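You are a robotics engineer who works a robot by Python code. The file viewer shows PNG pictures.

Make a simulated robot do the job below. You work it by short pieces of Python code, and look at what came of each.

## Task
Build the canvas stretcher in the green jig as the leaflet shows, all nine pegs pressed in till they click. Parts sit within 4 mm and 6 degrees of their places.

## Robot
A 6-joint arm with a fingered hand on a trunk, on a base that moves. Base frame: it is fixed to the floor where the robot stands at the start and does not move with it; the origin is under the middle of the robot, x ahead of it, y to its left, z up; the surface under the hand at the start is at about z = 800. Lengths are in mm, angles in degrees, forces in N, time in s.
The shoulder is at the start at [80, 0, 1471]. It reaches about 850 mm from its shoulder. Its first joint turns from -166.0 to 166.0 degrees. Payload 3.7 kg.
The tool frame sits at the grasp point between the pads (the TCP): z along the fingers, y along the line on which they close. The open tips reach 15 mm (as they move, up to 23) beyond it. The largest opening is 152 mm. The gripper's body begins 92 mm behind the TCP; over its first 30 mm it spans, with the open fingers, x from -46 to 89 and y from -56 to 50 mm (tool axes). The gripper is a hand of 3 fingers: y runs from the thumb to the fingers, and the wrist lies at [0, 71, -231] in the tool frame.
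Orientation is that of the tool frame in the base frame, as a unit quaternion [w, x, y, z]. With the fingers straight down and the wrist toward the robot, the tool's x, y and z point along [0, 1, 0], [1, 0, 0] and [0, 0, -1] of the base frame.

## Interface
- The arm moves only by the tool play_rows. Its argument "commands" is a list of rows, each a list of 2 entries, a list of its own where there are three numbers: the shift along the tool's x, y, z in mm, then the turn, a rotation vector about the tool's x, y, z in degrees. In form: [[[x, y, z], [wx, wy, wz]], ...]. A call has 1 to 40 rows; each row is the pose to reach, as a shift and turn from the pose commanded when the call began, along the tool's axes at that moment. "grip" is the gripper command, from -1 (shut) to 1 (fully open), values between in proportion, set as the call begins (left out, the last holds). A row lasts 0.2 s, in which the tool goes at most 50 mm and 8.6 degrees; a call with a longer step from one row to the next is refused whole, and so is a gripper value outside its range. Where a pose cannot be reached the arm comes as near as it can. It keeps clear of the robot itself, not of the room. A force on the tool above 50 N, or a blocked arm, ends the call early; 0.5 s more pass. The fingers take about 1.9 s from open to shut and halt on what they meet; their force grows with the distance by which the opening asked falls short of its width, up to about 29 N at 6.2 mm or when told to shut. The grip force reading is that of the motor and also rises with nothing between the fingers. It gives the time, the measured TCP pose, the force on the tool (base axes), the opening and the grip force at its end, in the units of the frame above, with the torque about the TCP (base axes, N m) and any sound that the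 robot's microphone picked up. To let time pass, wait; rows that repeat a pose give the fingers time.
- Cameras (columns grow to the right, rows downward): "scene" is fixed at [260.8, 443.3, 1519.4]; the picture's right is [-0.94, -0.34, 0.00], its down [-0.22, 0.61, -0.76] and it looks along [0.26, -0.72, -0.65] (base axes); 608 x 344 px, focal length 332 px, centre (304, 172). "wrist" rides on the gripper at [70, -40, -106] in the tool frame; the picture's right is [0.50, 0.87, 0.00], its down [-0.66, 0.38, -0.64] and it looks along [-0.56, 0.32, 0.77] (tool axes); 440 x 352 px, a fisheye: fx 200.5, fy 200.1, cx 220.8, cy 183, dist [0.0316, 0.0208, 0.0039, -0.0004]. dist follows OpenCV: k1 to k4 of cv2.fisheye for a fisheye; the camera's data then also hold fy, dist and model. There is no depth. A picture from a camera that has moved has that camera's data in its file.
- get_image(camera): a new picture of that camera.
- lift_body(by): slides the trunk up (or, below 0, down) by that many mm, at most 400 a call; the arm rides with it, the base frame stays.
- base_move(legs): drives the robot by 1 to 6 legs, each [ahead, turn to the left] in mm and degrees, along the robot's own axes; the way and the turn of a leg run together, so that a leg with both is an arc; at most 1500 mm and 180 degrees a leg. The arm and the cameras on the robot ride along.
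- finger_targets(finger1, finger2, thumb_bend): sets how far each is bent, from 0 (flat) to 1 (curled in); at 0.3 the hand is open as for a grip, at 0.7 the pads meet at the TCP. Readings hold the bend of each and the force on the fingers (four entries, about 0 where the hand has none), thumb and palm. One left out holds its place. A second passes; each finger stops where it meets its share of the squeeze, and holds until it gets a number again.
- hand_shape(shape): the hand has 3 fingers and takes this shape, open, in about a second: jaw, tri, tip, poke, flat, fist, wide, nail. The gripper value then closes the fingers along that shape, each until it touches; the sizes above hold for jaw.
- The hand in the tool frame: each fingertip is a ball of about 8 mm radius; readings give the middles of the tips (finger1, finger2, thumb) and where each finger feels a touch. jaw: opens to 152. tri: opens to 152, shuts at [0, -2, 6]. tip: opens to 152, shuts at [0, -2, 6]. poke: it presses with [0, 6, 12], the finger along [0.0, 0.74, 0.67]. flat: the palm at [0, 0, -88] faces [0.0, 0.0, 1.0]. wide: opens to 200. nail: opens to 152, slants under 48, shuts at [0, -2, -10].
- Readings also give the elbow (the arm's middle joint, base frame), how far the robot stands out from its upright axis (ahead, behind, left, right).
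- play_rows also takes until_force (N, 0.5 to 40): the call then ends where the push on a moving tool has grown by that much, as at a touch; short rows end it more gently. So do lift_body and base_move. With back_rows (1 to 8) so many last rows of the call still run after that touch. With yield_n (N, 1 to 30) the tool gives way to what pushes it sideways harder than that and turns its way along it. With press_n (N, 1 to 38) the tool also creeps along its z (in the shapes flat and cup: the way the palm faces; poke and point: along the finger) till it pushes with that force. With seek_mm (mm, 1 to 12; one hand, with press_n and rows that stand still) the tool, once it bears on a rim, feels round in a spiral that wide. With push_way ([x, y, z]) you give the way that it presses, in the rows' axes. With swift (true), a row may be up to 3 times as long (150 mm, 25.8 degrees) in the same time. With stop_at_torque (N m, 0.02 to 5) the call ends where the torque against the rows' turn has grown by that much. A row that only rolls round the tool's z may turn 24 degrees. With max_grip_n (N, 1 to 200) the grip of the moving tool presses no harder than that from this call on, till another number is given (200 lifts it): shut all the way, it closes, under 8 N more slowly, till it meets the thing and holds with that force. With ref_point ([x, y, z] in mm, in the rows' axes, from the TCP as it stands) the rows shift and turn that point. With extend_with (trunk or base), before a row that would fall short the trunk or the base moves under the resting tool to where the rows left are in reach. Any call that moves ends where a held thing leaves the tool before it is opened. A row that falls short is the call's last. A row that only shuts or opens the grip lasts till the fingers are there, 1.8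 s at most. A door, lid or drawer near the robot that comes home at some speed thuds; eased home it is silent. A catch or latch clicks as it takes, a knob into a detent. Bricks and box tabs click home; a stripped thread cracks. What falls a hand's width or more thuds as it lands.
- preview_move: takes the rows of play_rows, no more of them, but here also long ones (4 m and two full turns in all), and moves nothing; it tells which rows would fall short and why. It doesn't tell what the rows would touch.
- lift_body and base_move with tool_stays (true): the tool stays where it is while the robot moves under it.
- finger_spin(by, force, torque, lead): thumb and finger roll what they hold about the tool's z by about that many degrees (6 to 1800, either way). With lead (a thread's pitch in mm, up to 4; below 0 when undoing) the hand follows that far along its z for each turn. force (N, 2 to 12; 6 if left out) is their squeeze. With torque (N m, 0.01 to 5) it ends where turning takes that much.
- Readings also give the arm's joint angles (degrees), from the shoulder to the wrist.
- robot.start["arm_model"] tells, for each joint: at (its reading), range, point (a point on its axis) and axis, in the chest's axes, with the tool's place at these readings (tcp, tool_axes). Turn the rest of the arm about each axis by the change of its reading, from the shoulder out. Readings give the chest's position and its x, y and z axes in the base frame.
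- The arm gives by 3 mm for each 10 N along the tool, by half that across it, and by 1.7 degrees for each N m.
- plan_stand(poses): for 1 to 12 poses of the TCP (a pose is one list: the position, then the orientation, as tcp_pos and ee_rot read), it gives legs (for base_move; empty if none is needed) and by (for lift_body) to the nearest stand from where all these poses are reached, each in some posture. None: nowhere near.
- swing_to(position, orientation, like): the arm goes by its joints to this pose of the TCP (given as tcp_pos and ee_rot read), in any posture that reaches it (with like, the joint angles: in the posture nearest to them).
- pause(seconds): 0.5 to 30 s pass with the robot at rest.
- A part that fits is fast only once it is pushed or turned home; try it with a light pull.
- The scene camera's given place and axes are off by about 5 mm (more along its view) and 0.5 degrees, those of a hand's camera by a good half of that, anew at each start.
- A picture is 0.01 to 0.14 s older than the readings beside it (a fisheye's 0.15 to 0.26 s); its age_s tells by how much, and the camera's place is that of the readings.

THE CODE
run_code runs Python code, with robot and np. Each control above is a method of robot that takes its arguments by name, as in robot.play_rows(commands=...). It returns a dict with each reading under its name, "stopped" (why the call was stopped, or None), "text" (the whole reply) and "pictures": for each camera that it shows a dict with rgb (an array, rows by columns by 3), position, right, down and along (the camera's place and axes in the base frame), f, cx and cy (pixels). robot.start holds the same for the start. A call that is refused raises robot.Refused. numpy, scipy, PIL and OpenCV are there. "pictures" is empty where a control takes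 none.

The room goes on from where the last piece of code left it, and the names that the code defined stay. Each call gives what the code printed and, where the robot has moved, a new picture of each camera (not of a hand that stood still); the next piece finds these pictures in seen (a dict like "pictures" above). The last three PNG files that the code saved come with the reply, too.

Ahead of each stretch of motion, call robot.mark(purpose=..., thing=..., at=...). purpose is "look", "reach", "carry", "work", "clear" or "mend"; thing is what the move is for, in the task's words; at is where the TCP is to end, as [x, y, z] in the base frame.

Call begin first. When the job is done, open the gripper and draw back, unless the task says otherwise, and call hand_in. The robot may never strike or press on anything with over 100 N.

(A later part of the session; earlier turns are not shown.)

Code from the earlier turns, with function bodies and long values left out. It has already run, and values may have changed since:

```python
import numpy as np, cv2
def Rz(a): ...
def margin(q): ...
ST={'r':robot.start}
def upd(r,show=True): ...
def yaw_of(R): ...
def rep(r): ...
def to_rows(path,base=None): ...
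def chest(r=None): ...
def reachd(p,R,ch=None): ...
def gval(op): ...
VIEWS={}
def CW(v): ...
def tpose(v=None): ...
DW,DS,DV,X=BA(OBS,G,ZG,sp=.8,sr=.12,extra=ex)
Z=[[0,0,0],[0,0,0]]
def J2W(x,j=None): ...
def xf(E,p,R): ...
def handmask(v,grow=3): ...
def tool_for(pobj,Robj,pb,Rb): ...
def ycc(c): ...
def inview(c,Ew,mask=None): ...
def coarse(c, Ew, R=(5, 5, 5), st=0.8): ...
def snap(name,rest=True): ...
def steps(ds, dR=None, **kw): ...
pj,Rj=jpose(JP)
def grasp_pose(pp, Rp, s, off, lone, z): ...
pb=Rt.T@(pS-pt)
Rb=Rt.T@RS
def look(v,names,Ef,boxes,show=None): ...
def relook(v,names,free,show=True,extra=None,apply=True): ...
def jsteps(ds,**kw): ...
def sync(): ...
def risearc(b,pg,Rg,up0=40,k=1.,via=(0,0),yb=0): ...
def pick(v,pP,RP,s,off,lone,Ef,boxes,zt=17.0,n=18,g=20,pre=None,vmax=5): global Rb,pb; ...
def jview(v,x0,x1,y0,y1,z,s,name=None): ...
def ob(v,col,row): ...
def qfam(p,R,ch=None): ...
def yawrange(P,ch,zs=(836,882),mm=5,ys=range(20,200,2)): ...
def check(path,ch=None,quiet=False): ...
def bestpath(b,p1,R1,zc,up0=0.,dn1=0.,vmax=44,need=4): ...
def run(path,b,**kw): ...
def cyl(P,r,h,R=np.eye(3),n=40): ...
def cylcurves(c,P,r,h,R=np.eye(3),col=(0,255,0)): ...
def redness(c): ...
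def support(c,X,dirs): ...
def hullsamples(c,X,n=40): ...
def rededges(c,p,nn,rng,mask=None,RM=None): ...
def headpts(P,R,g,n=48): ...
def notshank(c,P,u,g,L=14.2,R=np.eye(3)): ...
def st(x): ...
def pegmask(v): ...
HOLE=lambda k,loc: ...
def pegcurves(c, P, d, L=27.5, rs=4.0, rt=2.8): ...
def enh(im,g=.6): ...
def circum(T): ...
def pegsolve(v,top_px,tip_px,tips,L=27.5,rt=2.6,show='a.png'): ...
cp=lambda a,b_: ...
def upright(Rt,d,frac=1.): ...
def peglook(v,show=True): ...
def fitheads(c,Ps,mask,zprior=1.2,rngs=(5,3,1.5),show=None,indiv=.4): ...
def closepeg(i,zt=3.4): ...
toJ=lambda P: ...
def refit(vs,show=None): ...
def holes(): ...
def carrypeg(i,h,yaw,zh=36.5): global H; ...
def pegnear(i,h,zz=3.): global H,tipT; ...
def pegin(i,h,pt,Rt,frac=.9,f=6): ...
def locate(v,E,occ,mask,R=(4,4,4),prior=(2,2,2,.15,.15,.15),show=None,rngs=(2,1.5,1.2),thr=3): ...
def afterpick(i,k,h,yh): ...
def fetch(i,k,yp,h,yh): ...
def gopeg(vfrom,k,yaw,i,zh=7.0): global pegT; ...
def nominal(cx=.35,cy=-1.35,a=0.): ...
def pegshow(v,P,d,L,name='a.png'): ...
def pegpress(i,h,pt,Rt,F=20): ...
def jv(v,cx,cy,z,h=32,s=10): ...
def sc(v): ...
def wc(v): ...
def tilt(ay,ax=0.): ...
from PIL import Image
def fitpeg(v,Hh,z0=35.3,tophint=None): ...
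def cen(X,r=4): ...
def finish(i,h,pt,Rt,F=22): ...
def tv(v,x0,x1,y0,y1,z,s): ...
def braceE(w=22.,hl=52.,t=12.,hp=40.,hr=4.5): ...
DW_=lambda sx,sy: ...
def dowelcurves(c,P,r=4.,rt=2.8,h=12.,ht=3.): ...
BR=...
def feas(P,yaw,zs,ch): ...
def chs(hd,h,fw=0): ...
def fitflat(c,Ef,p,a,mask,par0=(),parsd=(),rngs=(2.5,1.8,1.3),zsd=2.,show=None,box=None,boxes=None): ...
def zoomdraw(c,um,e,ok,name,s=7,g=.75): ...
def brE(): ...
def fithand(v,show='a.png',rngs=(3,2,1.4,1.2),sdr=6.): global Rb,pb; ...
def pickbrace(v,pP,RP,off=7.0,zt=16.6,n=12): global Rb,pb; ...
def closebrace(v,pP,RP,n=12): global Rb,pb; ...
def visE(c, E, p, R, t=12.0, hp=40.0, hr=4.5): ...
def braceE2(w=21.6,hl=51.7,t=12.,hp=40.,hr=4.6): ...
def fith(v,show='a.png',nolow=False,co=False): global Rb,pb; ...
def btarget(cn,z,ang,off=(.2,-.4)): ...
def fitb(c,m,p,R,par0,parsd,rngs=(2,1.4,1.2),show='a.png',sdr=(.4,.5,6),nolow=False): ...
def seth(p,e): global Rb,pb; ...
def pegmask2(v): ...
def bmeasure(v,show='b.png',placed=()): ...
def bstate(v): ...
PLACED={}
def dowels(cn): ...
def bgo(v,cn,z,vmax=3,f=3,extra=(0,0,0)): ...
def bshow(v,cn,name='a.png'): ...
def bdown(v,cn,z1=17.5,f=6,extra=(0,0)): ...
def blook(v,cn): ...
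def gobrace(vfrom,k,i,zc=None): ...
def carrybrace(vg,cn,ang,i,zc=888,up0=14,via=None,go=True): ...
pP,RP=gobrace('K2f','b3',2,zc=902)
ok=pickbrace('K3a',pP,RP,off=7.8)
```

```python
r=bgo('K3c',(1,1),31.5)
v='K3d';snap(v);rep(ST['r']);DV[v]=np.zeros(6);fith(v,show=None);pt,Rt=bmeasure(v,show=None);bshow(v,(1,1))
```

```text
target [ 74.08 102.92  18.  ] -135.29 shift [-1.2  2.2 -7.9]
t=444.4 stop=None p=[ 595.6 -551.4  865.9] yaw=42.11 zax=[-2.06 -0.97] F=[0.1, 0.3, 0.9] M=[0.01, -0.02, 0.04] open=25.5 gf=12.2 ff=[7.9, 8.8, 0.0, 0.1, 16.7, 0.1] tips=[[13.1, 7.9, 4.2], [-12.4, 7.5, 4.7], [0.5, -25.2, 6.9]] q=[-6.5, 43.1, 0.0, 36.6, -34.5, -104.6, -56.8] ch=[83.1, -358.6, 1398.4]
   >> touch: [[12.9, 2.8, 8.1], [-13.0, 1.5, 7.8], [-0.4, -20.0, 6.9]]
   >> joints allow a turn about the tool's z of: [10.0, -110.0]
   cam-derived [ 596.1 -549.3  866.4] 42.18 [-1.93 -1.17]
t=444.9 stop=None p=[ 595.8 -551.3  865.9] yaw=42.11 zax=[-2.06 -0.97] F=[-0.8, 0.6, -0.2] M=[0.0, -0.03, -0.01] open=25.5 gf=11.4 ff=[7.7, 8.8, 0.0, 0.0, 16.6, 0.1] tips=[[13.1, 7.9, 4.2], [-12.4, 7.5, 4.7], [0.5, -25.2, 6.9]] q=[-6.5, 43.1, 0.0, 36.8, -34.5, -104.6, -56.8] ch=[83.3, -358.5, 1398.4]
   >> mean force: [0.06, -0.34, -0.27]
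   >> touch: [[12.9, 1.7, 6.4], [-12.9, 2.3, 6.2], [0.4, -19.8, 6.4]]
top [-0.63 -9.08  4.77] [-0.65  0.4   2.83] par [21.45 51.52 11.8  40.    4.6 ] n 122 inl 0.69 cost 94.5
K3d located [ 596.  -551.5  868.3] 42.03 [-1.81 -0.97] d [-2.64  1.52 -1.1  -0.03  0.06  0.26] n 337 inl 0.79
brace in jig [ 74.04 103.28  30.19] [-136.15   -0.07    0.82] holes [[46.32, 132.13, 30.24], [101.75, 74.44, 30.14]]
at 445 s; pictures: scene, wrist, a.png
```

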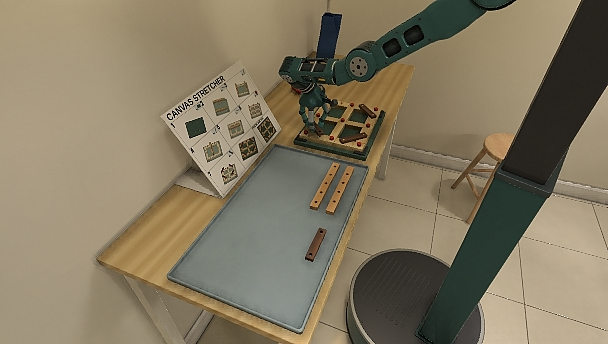

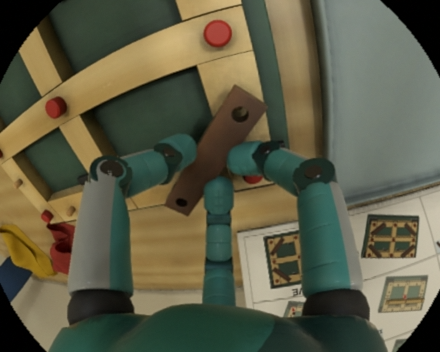

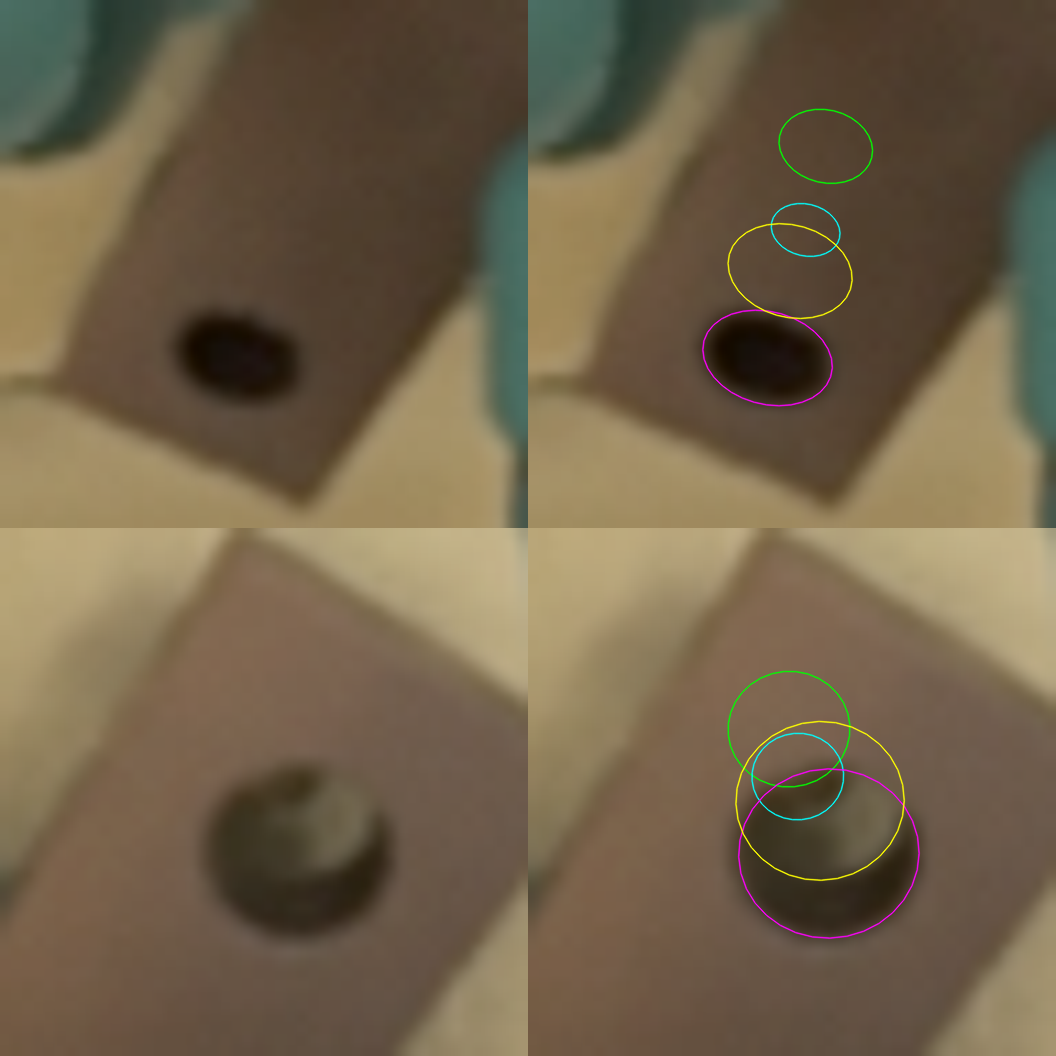

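```python
a=toJ(pt+Rt@pb)
r=jsteps([np.r_[-.35,-.2,z-a[2]] for z in (29.4,27.8,26,24,22,20,18.5,17.5)],dR=[0,0,.6],until_force=6)
pt,Rt=blook('K3e',(1,1))
```

```text
t=446.8 stop=None p=[ 595.8 -550.4  854.3] yaw=42.73 zax=[-1.99 -1.13] F=[-0.4, 1.1, 1.6] M=[0.02, 0.06, 0.0] open=25.8 gf=12.0 ff=[8.8, 9.1, 0.1, 0.1, 17.6, 0.0] tips=[[13.3, 7.3, 3.1], [-12.5, 7.4, 3.7], [0.5, -25.2, 6.9]] q=[-6.5, 44.8, 0.0, 30.4, -34.1, -100.5, -54.6] ch=[83.0, -358.3, 1398.5]
   >> touch: [[12.9, 2.0, 7.6], [-12.9, 2.3, 5.7], [0.5, -20.3, 6.7]]
   >> joints allow a turn about the tool's z of: [0.0, -110.0]
   cam-derived [ 596.3 -549.4  855.4] 42.77 [-1.92 -1.12]
t=447.3 stop=None p=[ 595.7 -550.4  854.3] yaw=42.72 zax=[-2.04 -1.23] F=[0.7, 0.3, 2.1] M=[-0.01, 0.07, 0.0] open=25.8 gf=11.7 ff=[8.9, 9.3, 0.1, 0.1, 17.5, 0.0] tips=[[13.3, 7.3, 3.1], [-12.5, 7.4, 3.7], [0.5, -25.2, 6.9]] q=[-6.5, 44.9, 0.0, 30.3, -34.2, -100.5, -54.6] ch=[83.1, -358.2, 1398.4]
   >> mean force: [-0.12, 0.17, 2.3]
   >> touch: [[13.1, 2.5, 6.5], [-12.6, 2.6, 6.2], [-0.1, -20.0, 6.7]]
top [-0.55 -9.23  4.71] [-0.34  0.82  3.49] par [21.54 51.59 11.79 40.    4.82] n 114 inl 0.79 cost 71.0
K3e located [ 595.5 -552.1  856.4] 42.54 [-1.74 -1.  ] d [-2.96  0.31 -0.69 -0.17  0.02  0.28] n 303 inl 0.78
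brace in jig [ 73.66 102.6   18.38] [-135.31    0.39    1.53] holes [[45.53, 131.04, 18.1], [101.79, 74.16, 18.65]]
at 447 s; pictures: scene, wrist, a.png
```

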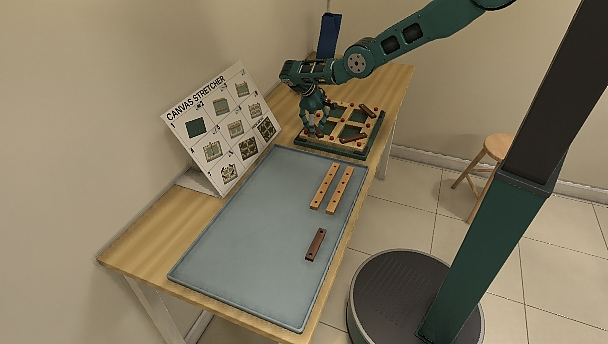

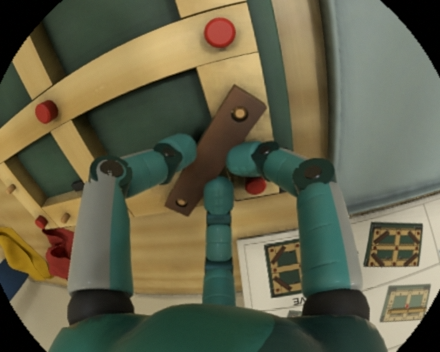

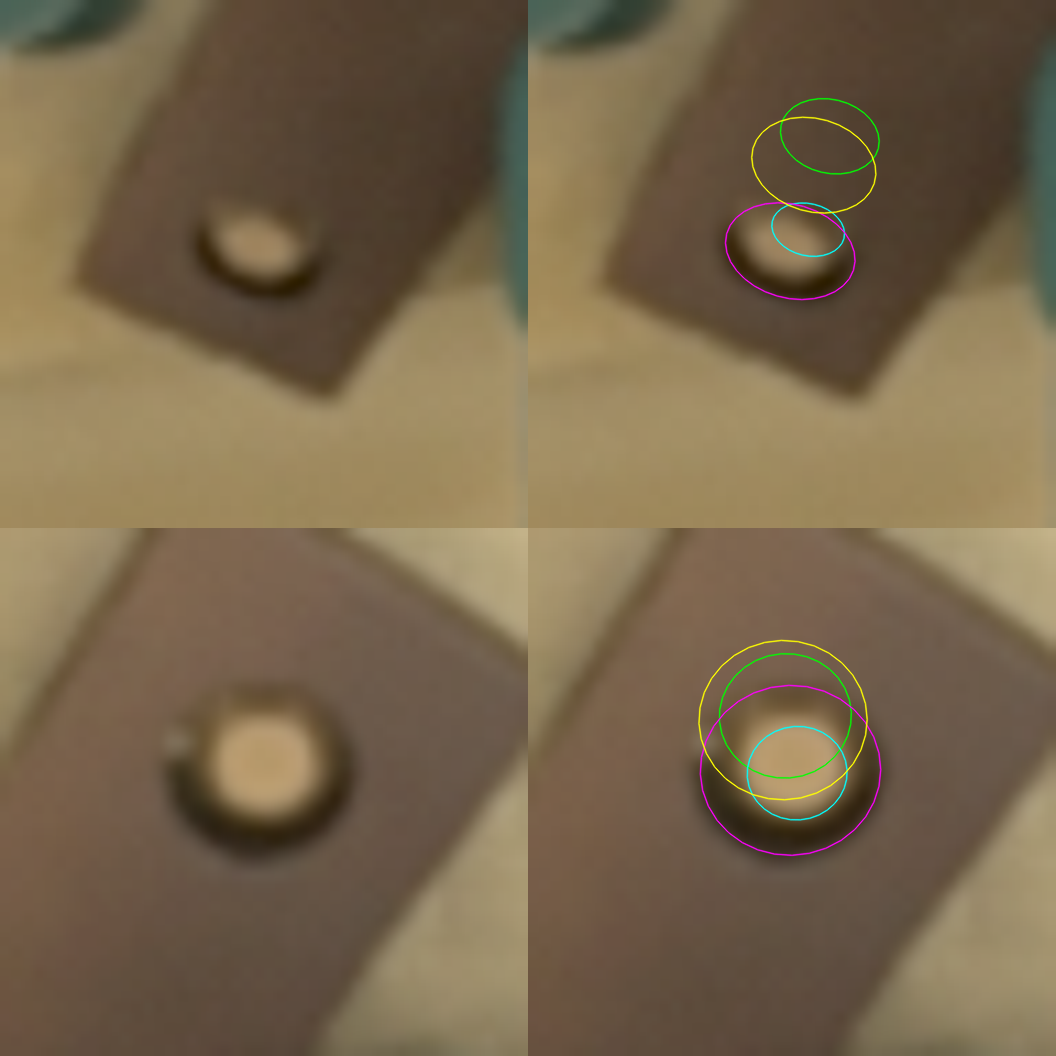

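```python
PLACED[(1,1)]=(J2W([73.7,102.8,18]),Rj@Rz(-135))
robot.mark(purpose='clear',thing='third dark corner brace',at=[595.,-551.,880.])
r=upd(robot.play_rows(commands=[Z,[[0,0,-2.],[0,0,0]]],grip=gval(48)))
v='K3r';snap(v,rest=False)
Image.fromarray(cv2.resize(enh(VIEWS[v]['w']['rgb'][70:230,130:290],.7),None,fx=6,fy=6,interpolation=cv2.INTER_CUBIC)).save('b.png')
b=tpose(v);pg,Rg=grasp_pose(BR['b4'],Rz(-2.3),0,8.3,'th',846);path=bestpath(b,pg,Rg,886,up0=20,dn1=0)
print(np.round([np.r_[p,yaw_of(R),margin(qfam(p,R))] for p,R in path]))
print(robot.preview_move(commands=to_rows(path,b))['text'])
```

```text
t=449.0 stop=None p=[ 595.4 -551.1  854.9] yaw=42.73 zax=[-1.99 -1.13] F=[-0.4, -0.2, 2.5] M=[-0.02, -0.04, 0.0] open=49.8 gf=0.1 ff=[0.0, 1.6, 0.0, 0.0, 0.1, 0.0] tips=[[28.4, 15.5, 6.1], [-30.5, 17.4, 6.1], [-0.3, -32.8, 5.4]] q=[-6.5, 44.1, 0.0, 32.2, -34.2, -101.3, -55.2] ch=[82.9, -358.3, 1398.4]
   >> touch: [-, [-26.9, 20.5, 16.4], -]
   >> joints allow a turn about the tool's z of: [0.0, -110.0]
rows 21 margin 4.1 reach 590.9 bulge 15
[[ 594. -551.  869.   43.    9.]
 [ 591. -541.  881.   47.    5.]
 [ 583. -521.  885.   54.    4.]
 [ 576. -502.  886.   62.    5.]
 [ 569. -482.  886.   69.    6.]
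 [ 562. -462.  886.   76.    7.]
 [ 554. -442.  886.   84.    9.]
 [ 546. -421.  886.   91.   10.]
 [ 538. -400.  886.   99.   12.]
 [ 530. -377.  886.  106.   14.]
 [ 521. -354.  886.  114.   15.]
 [ 512. -330.  886.  121.   17.]
 [ 503. -304.  886.  129.   19.]
 [ 492. -276.  886.  136.   20.]
 [ 481. -246.  886.  144.   21.]
 [ 470. -214.  886.  151.   23.]
 [ 457. -180.  886.  158.   24.]
 [ 443. -143.  886.  166.   26.]
 [ 429. -104.  879.  173.   29.]
 [ 421.  -84.  860.  177.   33.]
 [ 420.  -81.  846.  178.   36.]]
every row is in reach
fingertips at the last pose, as now bent (base frame): [[401.0, -111.0, 842.0], [402.0, -53.0, 842.0], [451.0, -84.0, 842.0]]
at 449 s; pictures: scene, wrist, b.png
```

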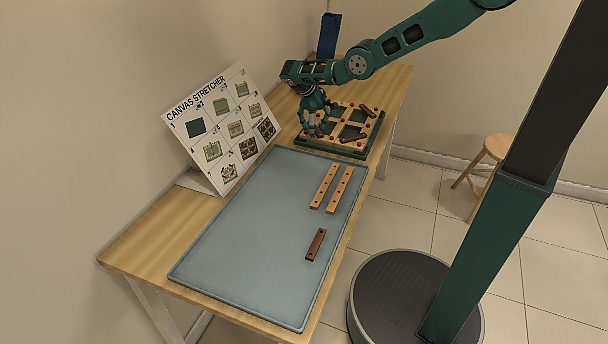

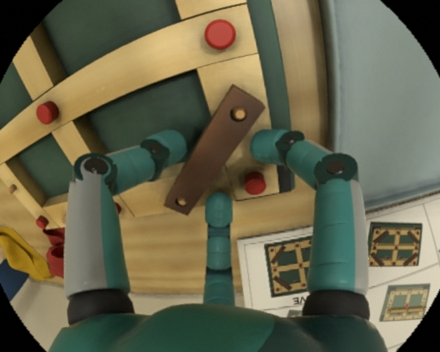

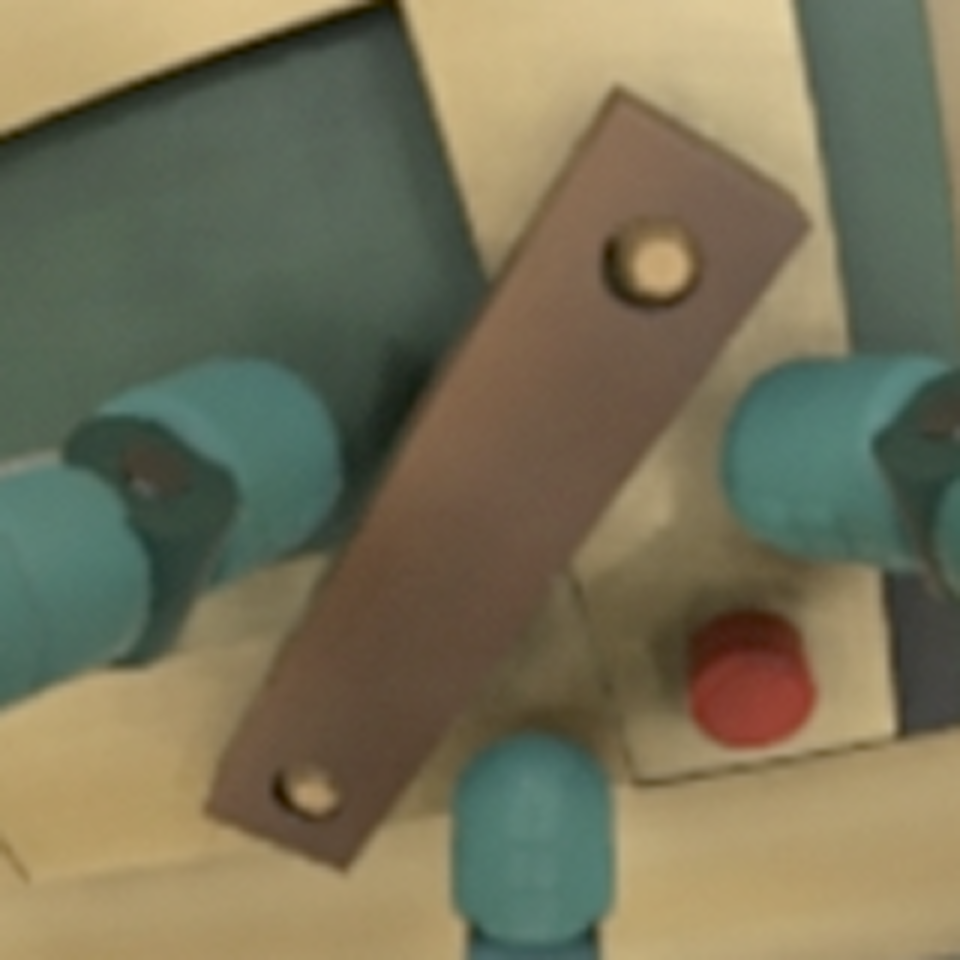

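```python
robot.mark(purpose='reach',thing='fourth dark corner brace',at=[float(pg[0]),float(pg[1]),823.])
r=run(path,b)
v='K4a';snap(v);rep(ST['r']);DV[v]=np.zeros(6);c=CW(v);m=handmask(v,1);k='b4'
E0=brE();E0=E0[E0[:,2]>11.9];Ew=xf(E0,BR[k],Rz(-2.2));d,_=coarse(c,Ew[inview(c,Ew,m)],(6,6,4))
pP,RP,par=fitflat(c,braceE,BR[k]+d,-2.2,m,par0=(21.5,51.65,12,40,4.55),parsd=(.2,.2,.2,.02,.2),show='a.png');print(tpose(v)[0])
c0,C0=chest();bx=np.array(ST['r']['robot x, y, heading']);print(c0,bx)
seth([0,-8.7,16.5],(0,0,.8))
for hd in (-45,-50,-55,-60):
    out=[]
    for z in (17,36,50):
        p1,R1=tool_for(*btarget((1,-1),z,-45),pb,Rb);ch=chs(hd,c0[2]);q=qfam(p1,R1,ch);out.append((round(float(reachd(p1,R1,ch)),1),None if q is None else (round(float(margin(q)),1),round(float(q[3]),1))))
    print(hd,out)
```

```text
t=453.7 stop=None p=[418.2 -83.2 849.3] yaw=177.89 zax=[-0.57 -0.23] F=[-0.1, 0.5, 0.2] M=[-0.03, -0.02, -0.02] open=49.4 gf=0.1 ff=[0.0, 0.1, 0.0, 0.1, 0.0, 0.0] tips=[[28.4, 15.5, 6.1], [-28.8, 15.9, 5.4], [-0.3, -32.8, 5.4]] q=[-77.6, 10.3, 0.0, 89.5, -34.2, -79.7, -119.9] ch=[83.4, -358.4, 1398.4]
   >> joints allow a turn about the tool's z of: [70.0, -40.0]
t=454.2 stop=None p=[418.3 -83.  849. ] yaw=177.89 zax=[-0.57 -0.23] F=[0.1, -0.1, 0.4] M=[0.01, -0.01, 0.0] open=49.4 gf=0.1 ff=[0.0, 0.1, 0.1, 0.1, 0.0, 0.0] tips=[[28.4, 15.5, 6.1], [-28.8, 15.9, 5.4], [-0.3, -32.8, 5.4]] q=[-77.5, 10.3, 0.0, 89.5, -34.2, -79.6, -119.8] ch=[83.3, -358.3, 1398.4]
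   >> mean force: [0.15, 0.27, 0.02]
flat [427.31 -81.2  805.87  -2.4   21.42  51.71  12.01  40.     4.56] n 138 inl 0.83
[419.0869916  -81.75187105 848.90131394]
[  83.3 -358.3 1398.4] [  81.4 -355.3  -19.7]
-45 [(575.2, (6.9, 51.2)), (565.1, (5.9, 56.8)), (557.9, (5.2, 60.4))]
-50 [(576.5, (8.2, 50.4)), (566.4, (7.0, 56.1)), (559.2, (6.3, 59.7))]
-55 [(578.4, (9.4, 49.2)), (568.3, (8.2, 55.1)), (561.2, (7.4, 58.8))]
-60 [(580.9, (10.7, 47.6)), (570.8, (9.3, 53.7)), (563.7, (8.5, 57.5))]
at 454 s; pictures: scene, wrist, a.png
```

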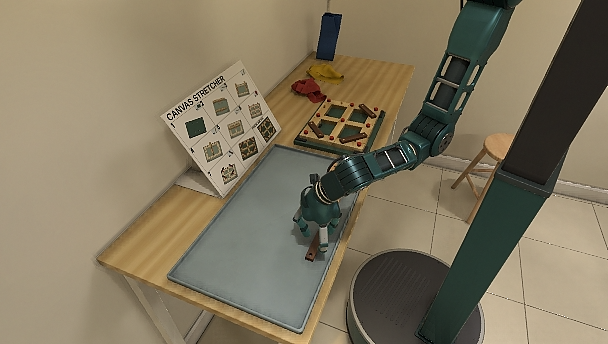

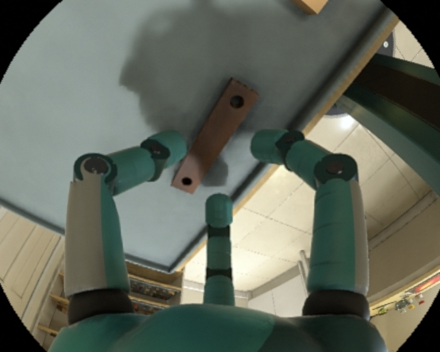

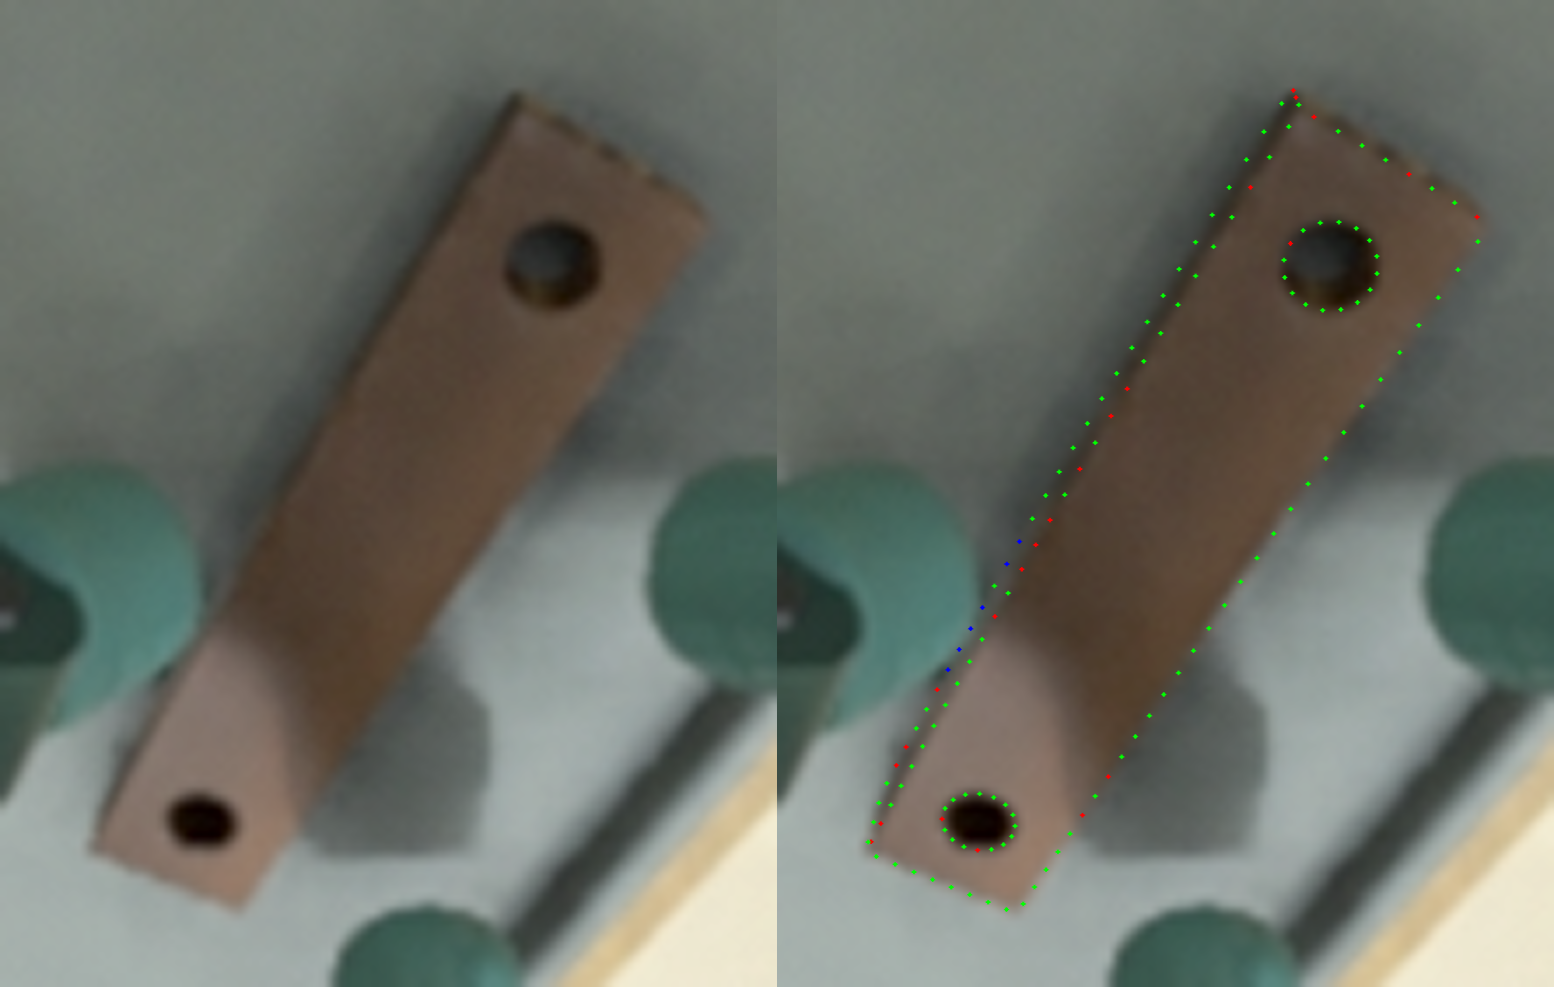

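```python
pP[2]=805.9
ok=pickbrace('K4a',pP,RP,off=6.8,zt=16.4);print(ok)
```

```text
[420.51622392 -80.9124702  822.3       ]
t=455.6 stop=None p=[419.1 -83.8 821.4] yaw=177.89 zax=[0. 0.] F=[-0.2, 1.2, 1.3] M=[-0.03, 0.03, 0.01] open=49.4 gf=0.0 ff=[0.8, 0.0, 0.1, 0.1, 0.0, 0.0] tips=[[28.4, 15.5, 6.1], [-28.8, 15.9, 5.4], [-0.3, -32.8, 5.4]] q=[-77.5, 10.3, 0.0, 83.6, -35.3, -74.5, -116.1] ch=[83.2, -358.3, 1398.5]
   >> touch: [[27.9, 16.3, 15.3], -, -]
   >> joints allow a turn about the tool's z of: [90.0, -40.0]
   cam-derived [420.6 -81.6 822.8] 177.87 [-0.16 -0.04]
before closing [-0.68 -6.72 16.84]
t=457.8 stop=None p=[419.  -83.8 821.1] yaw=177.89 zax=[0. 0.] F=[-1.0, 0.4, 0.8] M=[0.01, -0.05, -0.03] open=30.2 gf=12.0 ff=[7.0, 6.0, 0.1, 0.1, 13.1, 0.1] tips=[[15.0, 8.0, 3.8], [-15.2, 8.9, 3.3], [0.0, -24.1, 5.8]] q=[-77.6, 10.2, 0.0, 83.6, -35.4, -74.4, -116.0] ch=[83.1, -358.3, 1398.4]
   >> mean force: [-0.33, 0.41, 1.13]
   >> touch: [[14.9, 3.4, 4.7], [-14.8, 3.0, 4.9], [-0.6, -18.5, 6.4]]
in hand [-0.82 -8.05 16.09] [ 0.19 -0.13  0.24] n 120 inl 0.69 sd [0.06 0.08 0.19 0.18 0.4  0.06]
True
at 458 s; pictures: scene, wrist, a.png
```

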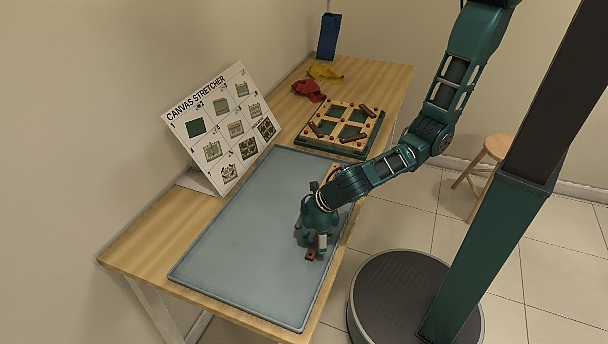

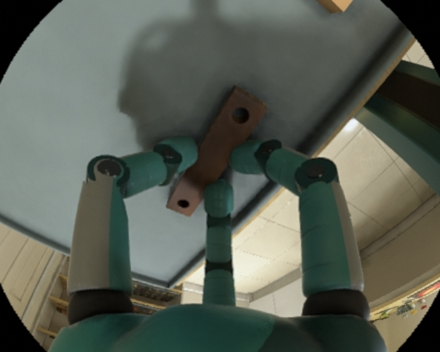

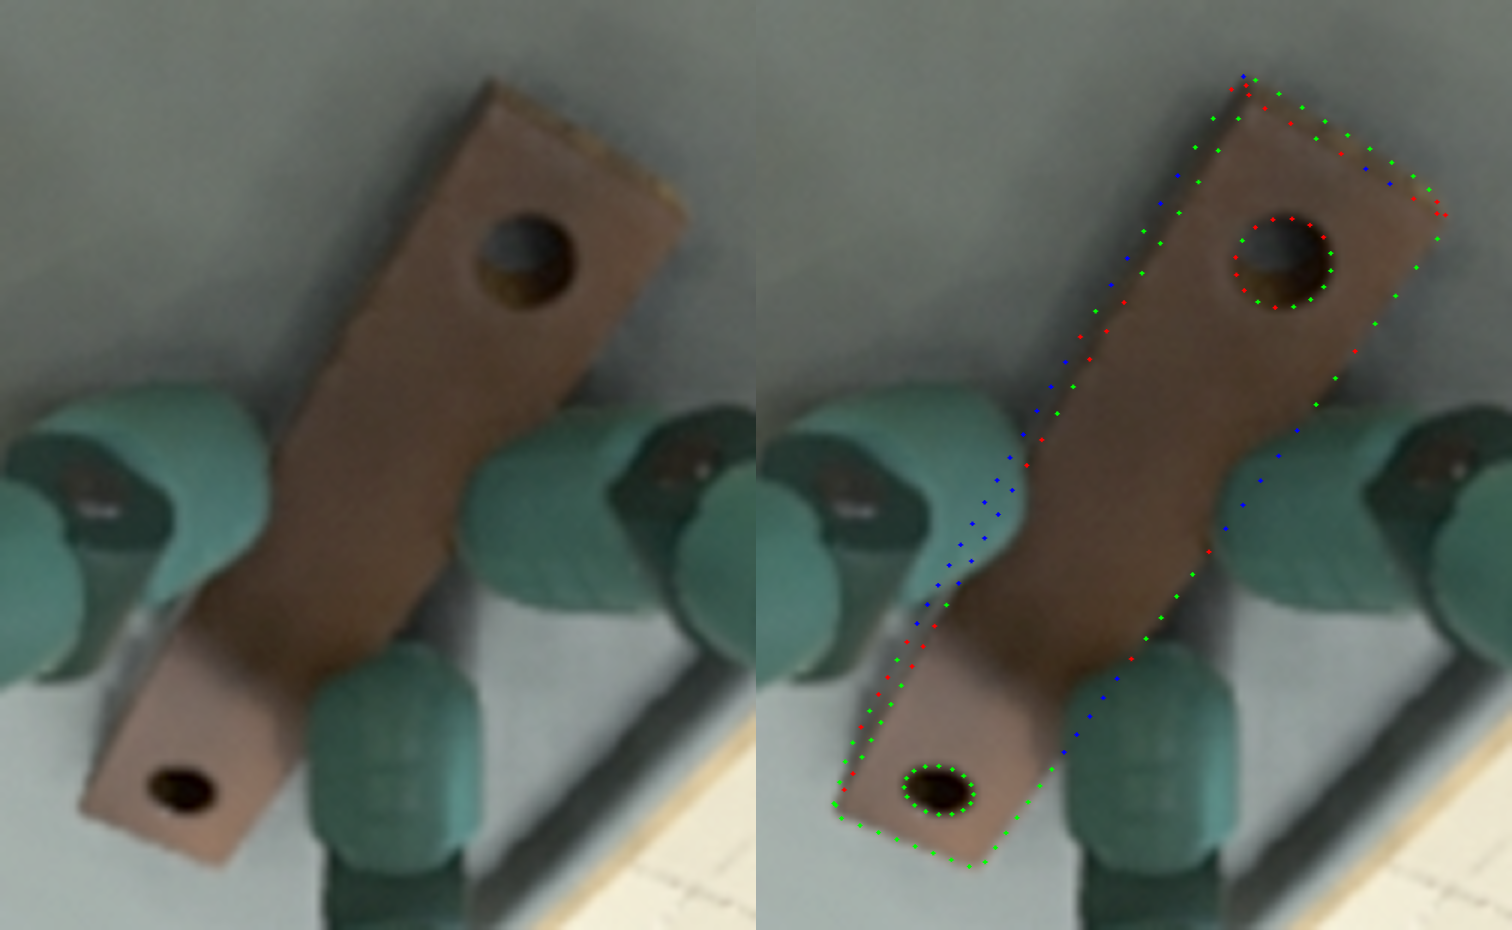

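```python
seth([-.7,-8.2,16.3],(0.1,0,.3));fith('K4a_g',show=None,nolow=True)
nominal(.2,-.2);p1,R1=tool_for(*btarget((1,-1),18,-45),pb,Rb)
robot.mark(purpose='carry',thing='fourth dark corner brace',at=[float(x) for x in p1])
r=steps([[0,0,6],[2,-2,22],[8,-8,45],[16,-16,60],[20,-20,65]])
if min(r['finger forces'][i] for i in (0,1,4))>3 and not r['stopped']:
    r=upd(robot.base_move(legs=[[0,-29]]))
    v='K4b';snap(v);rep(ST['r']);DV[v]=np.zeros(6);fith(v);print(ST['r']['robot x, y, heading'],tpose(v)[0],yaw_of(tpose(v)[1]))
```

```text
top [-0.82 -8.11  4.08] [ 0.2  -0.1   0.39] par [21.49 51.7  12.01 40.    4.64] n 121 inl 0.73 cost 69.3
t=459.3 stop=None p=[ 437.1 -102.2  886.8] yaw=177.89 zax=[0.   0.16] F=[0.6, -0.6, -1.0] M=[0.01, 0.03, -0.01] open=30.5 gf=11.9 ff=[6.8, 6.4, 0.0, 0.1, 13.0, 0.0] tips=[[14.7, 10.0, 3.6], [-15.2, 8.9, 3.3], [0.0, -24.1, 5.8]] q=[-73.3, 9.8, 0.0, 98.6, -32.3, -84.1, -127.8] ch=[83.2, -358.2, 1398.4]
   >> touch: [[14.9, 3.2, 5.2], [-14.8, 2.8, 4.6], [0.3, -18.9, 6.4]]
   >> joints allow a turn about the tool's z of: [50.0, -40.0]
   cam-derived [ 439.1 -101.5  888.3] 177.96 [-0.01  0.17]
t=461.8 stop=None p=[ 516.6 -305.2  887.7] yaw=149.08 zax=[-0.01  0.26] F=[-0.6, -0.3, -0.8] M=[-0.03, 0.0, -0.04] open=30.9 gf=11.9 ff=[7.2, 5.9, 0.0, 0.1, 13.1, 0.0] tips=[[14.7, 10.0, 3.6], [-15.2, 8.9, 3.3], [0.0, -24.1, 5.8]] q=[-73.2, 9.7, 0.0, 98.5, -32.2, -84.0, -127.8] ch=[83.6, -358.4, 1398.4]
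   >> touch: [[15.5, 3.0, 5.6], [-16.8, 2.2, 5.0], [-0.6, -19.0, 5.8]]
t=462.3 stop=None p=[ 516.6 -305.2  887.8] yaw=149.08 zax=[-0.01  0.26] F=[0.4, 0.1, -0.3] M=[0.02, -0.01, 0.0] open=30.9 gf=12.0 ff=[7.2, 6.0, 0.0, 0.0, 13.1, 0.0] tips=[[14.7, 10.0, 3.6], [-15.2, 8.9, 3.3], [0.0, -24.1, 5.8]] q=[-73.2, 9.7, 0.0, 98.5, -32.2, -84.0, -127.8] ch=[83.6, -358.5, 1398.4]
   >> mean force: [-0.25, -0.4, -0.55]
   >> touch: [[15.0, 3.2, 5.4], [-15.8, 3.0, 4.2], [-0.2, -18.1, 6.0]]
top [-0.8  -8.05  3.85] [0.37 0.13 0.9 ] par [21.16 51.74 11.75 40.    4.59] n 126 inl 0.72 cost 98.5
[85.7, -358.5, -48.6] [ 517.83614634 -304.48023319  886.8801905 ] 149.05512349598447
at 462 s; pictures: scene, wrist, a.png
```

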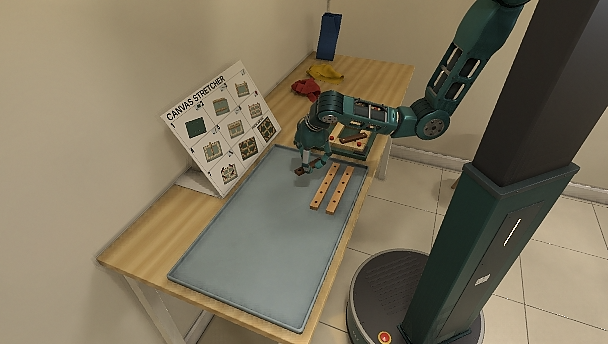

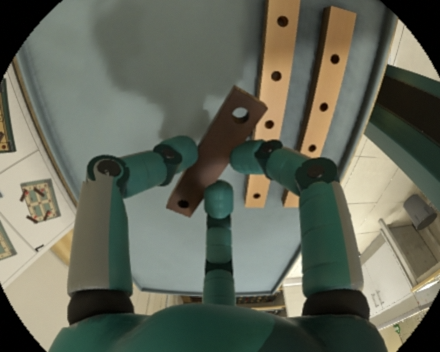

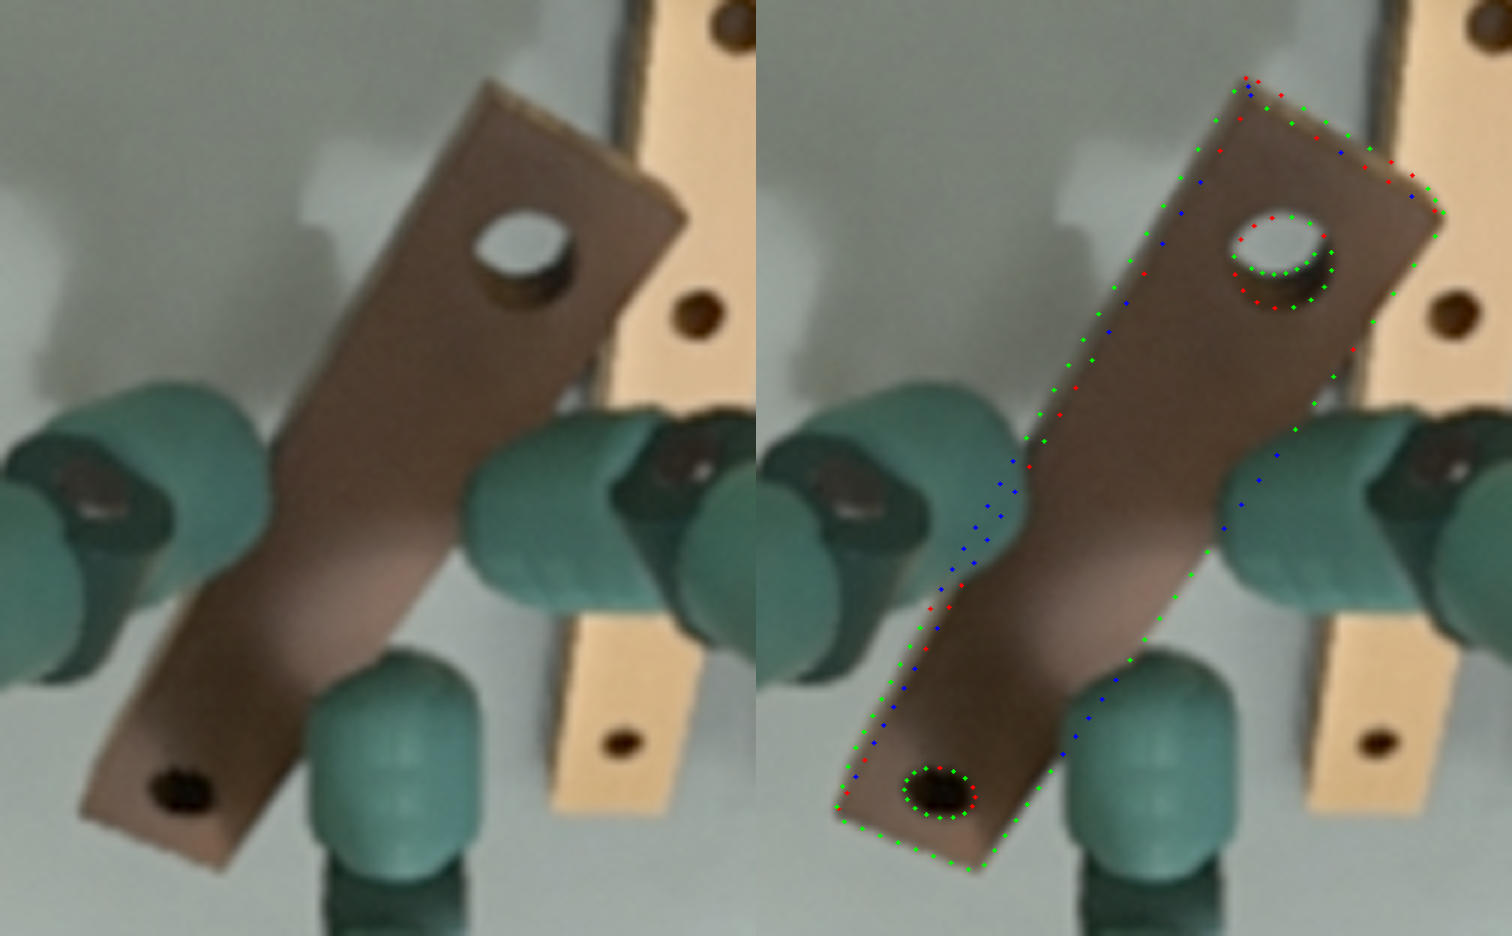

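```python
seth([-.75,-8.05,16.0],(.3,.05,.6))
carrybrace('K4b',(1,-1),-45,3,zc=887,up0=0)
```

```text
rows 13 margin 6.6 reach 566.1 bulge 0
t=465.5 stop=None p=[ 574.2 -760.3  873.6] yaw=131.84 zax=[ 0.22 -0.9 ] F=[-0.7, 0.2, -0.8] M=[-0.01, 0.02, -0.01] open=30.9 gf=11.6 ff=[7.2, 5.8, 0.1, 0.1, 13.0, 0.1] tips=[[14.7, 10.0, 3.6], [-15.2, 8.9, 3.3], [0.0, -24.1, 5.8]] q=[-11.8, 34.3, 0.0, 56.2, -9.9, -50.7, -165.2] ch=[83.6, -358.3, 1398.4]
   >> touch: [[15.5, 3.1, 4.8], [-16.0, 3.2, 4.4], [0.2, -19.3, 6.0]]
   >> joints allow a turn about the tool's z of: [50.0, 0.0]
t=466.0 stop=None p=[ 574.3 -760.6  873.3] yaw=131.95 zax=[ 0.22 -0.9 ] F=[0.2, -0.6, 0.2] M=[-0.02, 0.01, -0.04] open=30.9 gf=11.4 ff=[7.3, 5.7, 0.0, 0.1, 13.0, 0.0] tips=[[14.7, 10.0, 3.6], [-15.2, 8.9, 3.3], [0.0, -24.1, 5.8]] q=[-11.8, 34.3, 0.0, 56.1, -10.0, -50.6, -165.2] ch=[83.6, -358.5, 1398.4]
   >> mean force: [0.13, -0.14, 0.03]
   >> touch: [[14.6, 3.0, 4.9], [-16.5, 3.5, 3.7], [-0.8, -19.0, 5.6]]
top [-0.97 -8.28  3.96] [0.28 0.19 1.01] par [21.53 51.62 11.78 40.    4.6 ] n 128 inl 0.63 cost 101.8
K4c located [ 572.6 -760.5  876.3] 131.92 [ 0.54 -0.98] d [ 1.22  0.66 -2.25  0.15 -0.29 -0.15] n 470 inl 0.73
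brace in jig [  72.21 -105.12   38.88] [-45.33  -0.06  -0.08] holes [[43.77, -133.24, 38.92], [100.66, -77.0, 38.83]]
cost 140.6 {} common rot [ 0.1  -0.15 -0.03]
  K4c [ 0.89  0.64 -2.16  0.16 -0.25 -0.05]
  A [-101.91   -0.11    0.  ] [0.11 0.   0.  ]
  B [102.   -0.4  -0. ] [-0.01  0.   -0.  ]
  S1 [   0.34 -131.84   -0.  ] [-90.12  -0.    -0.  ]
  S2 [  0.61 131.47   0.  ] [-89.99   0.     0.  ]
  C1 [ 0.34 -0.32 -0.  ] [-89.87   0.     0.  ]
  C2 [0.5  0.24 0.  ] [-0.1 -0.   0. ]
brace in jig [  72.4  -105.18   38.77] [-45.38  -0.12  -0.01] holes [[43.93, -133.28, 38.86], [100.87, -77.08, 38.68]]
(array([101.98965447, -75.29995755,  17.99963498]), array([  45.73570744, -131.932717  ,   17.99820279]))
at 466 s; pictures: scene, wrist, b.png, a.png
```

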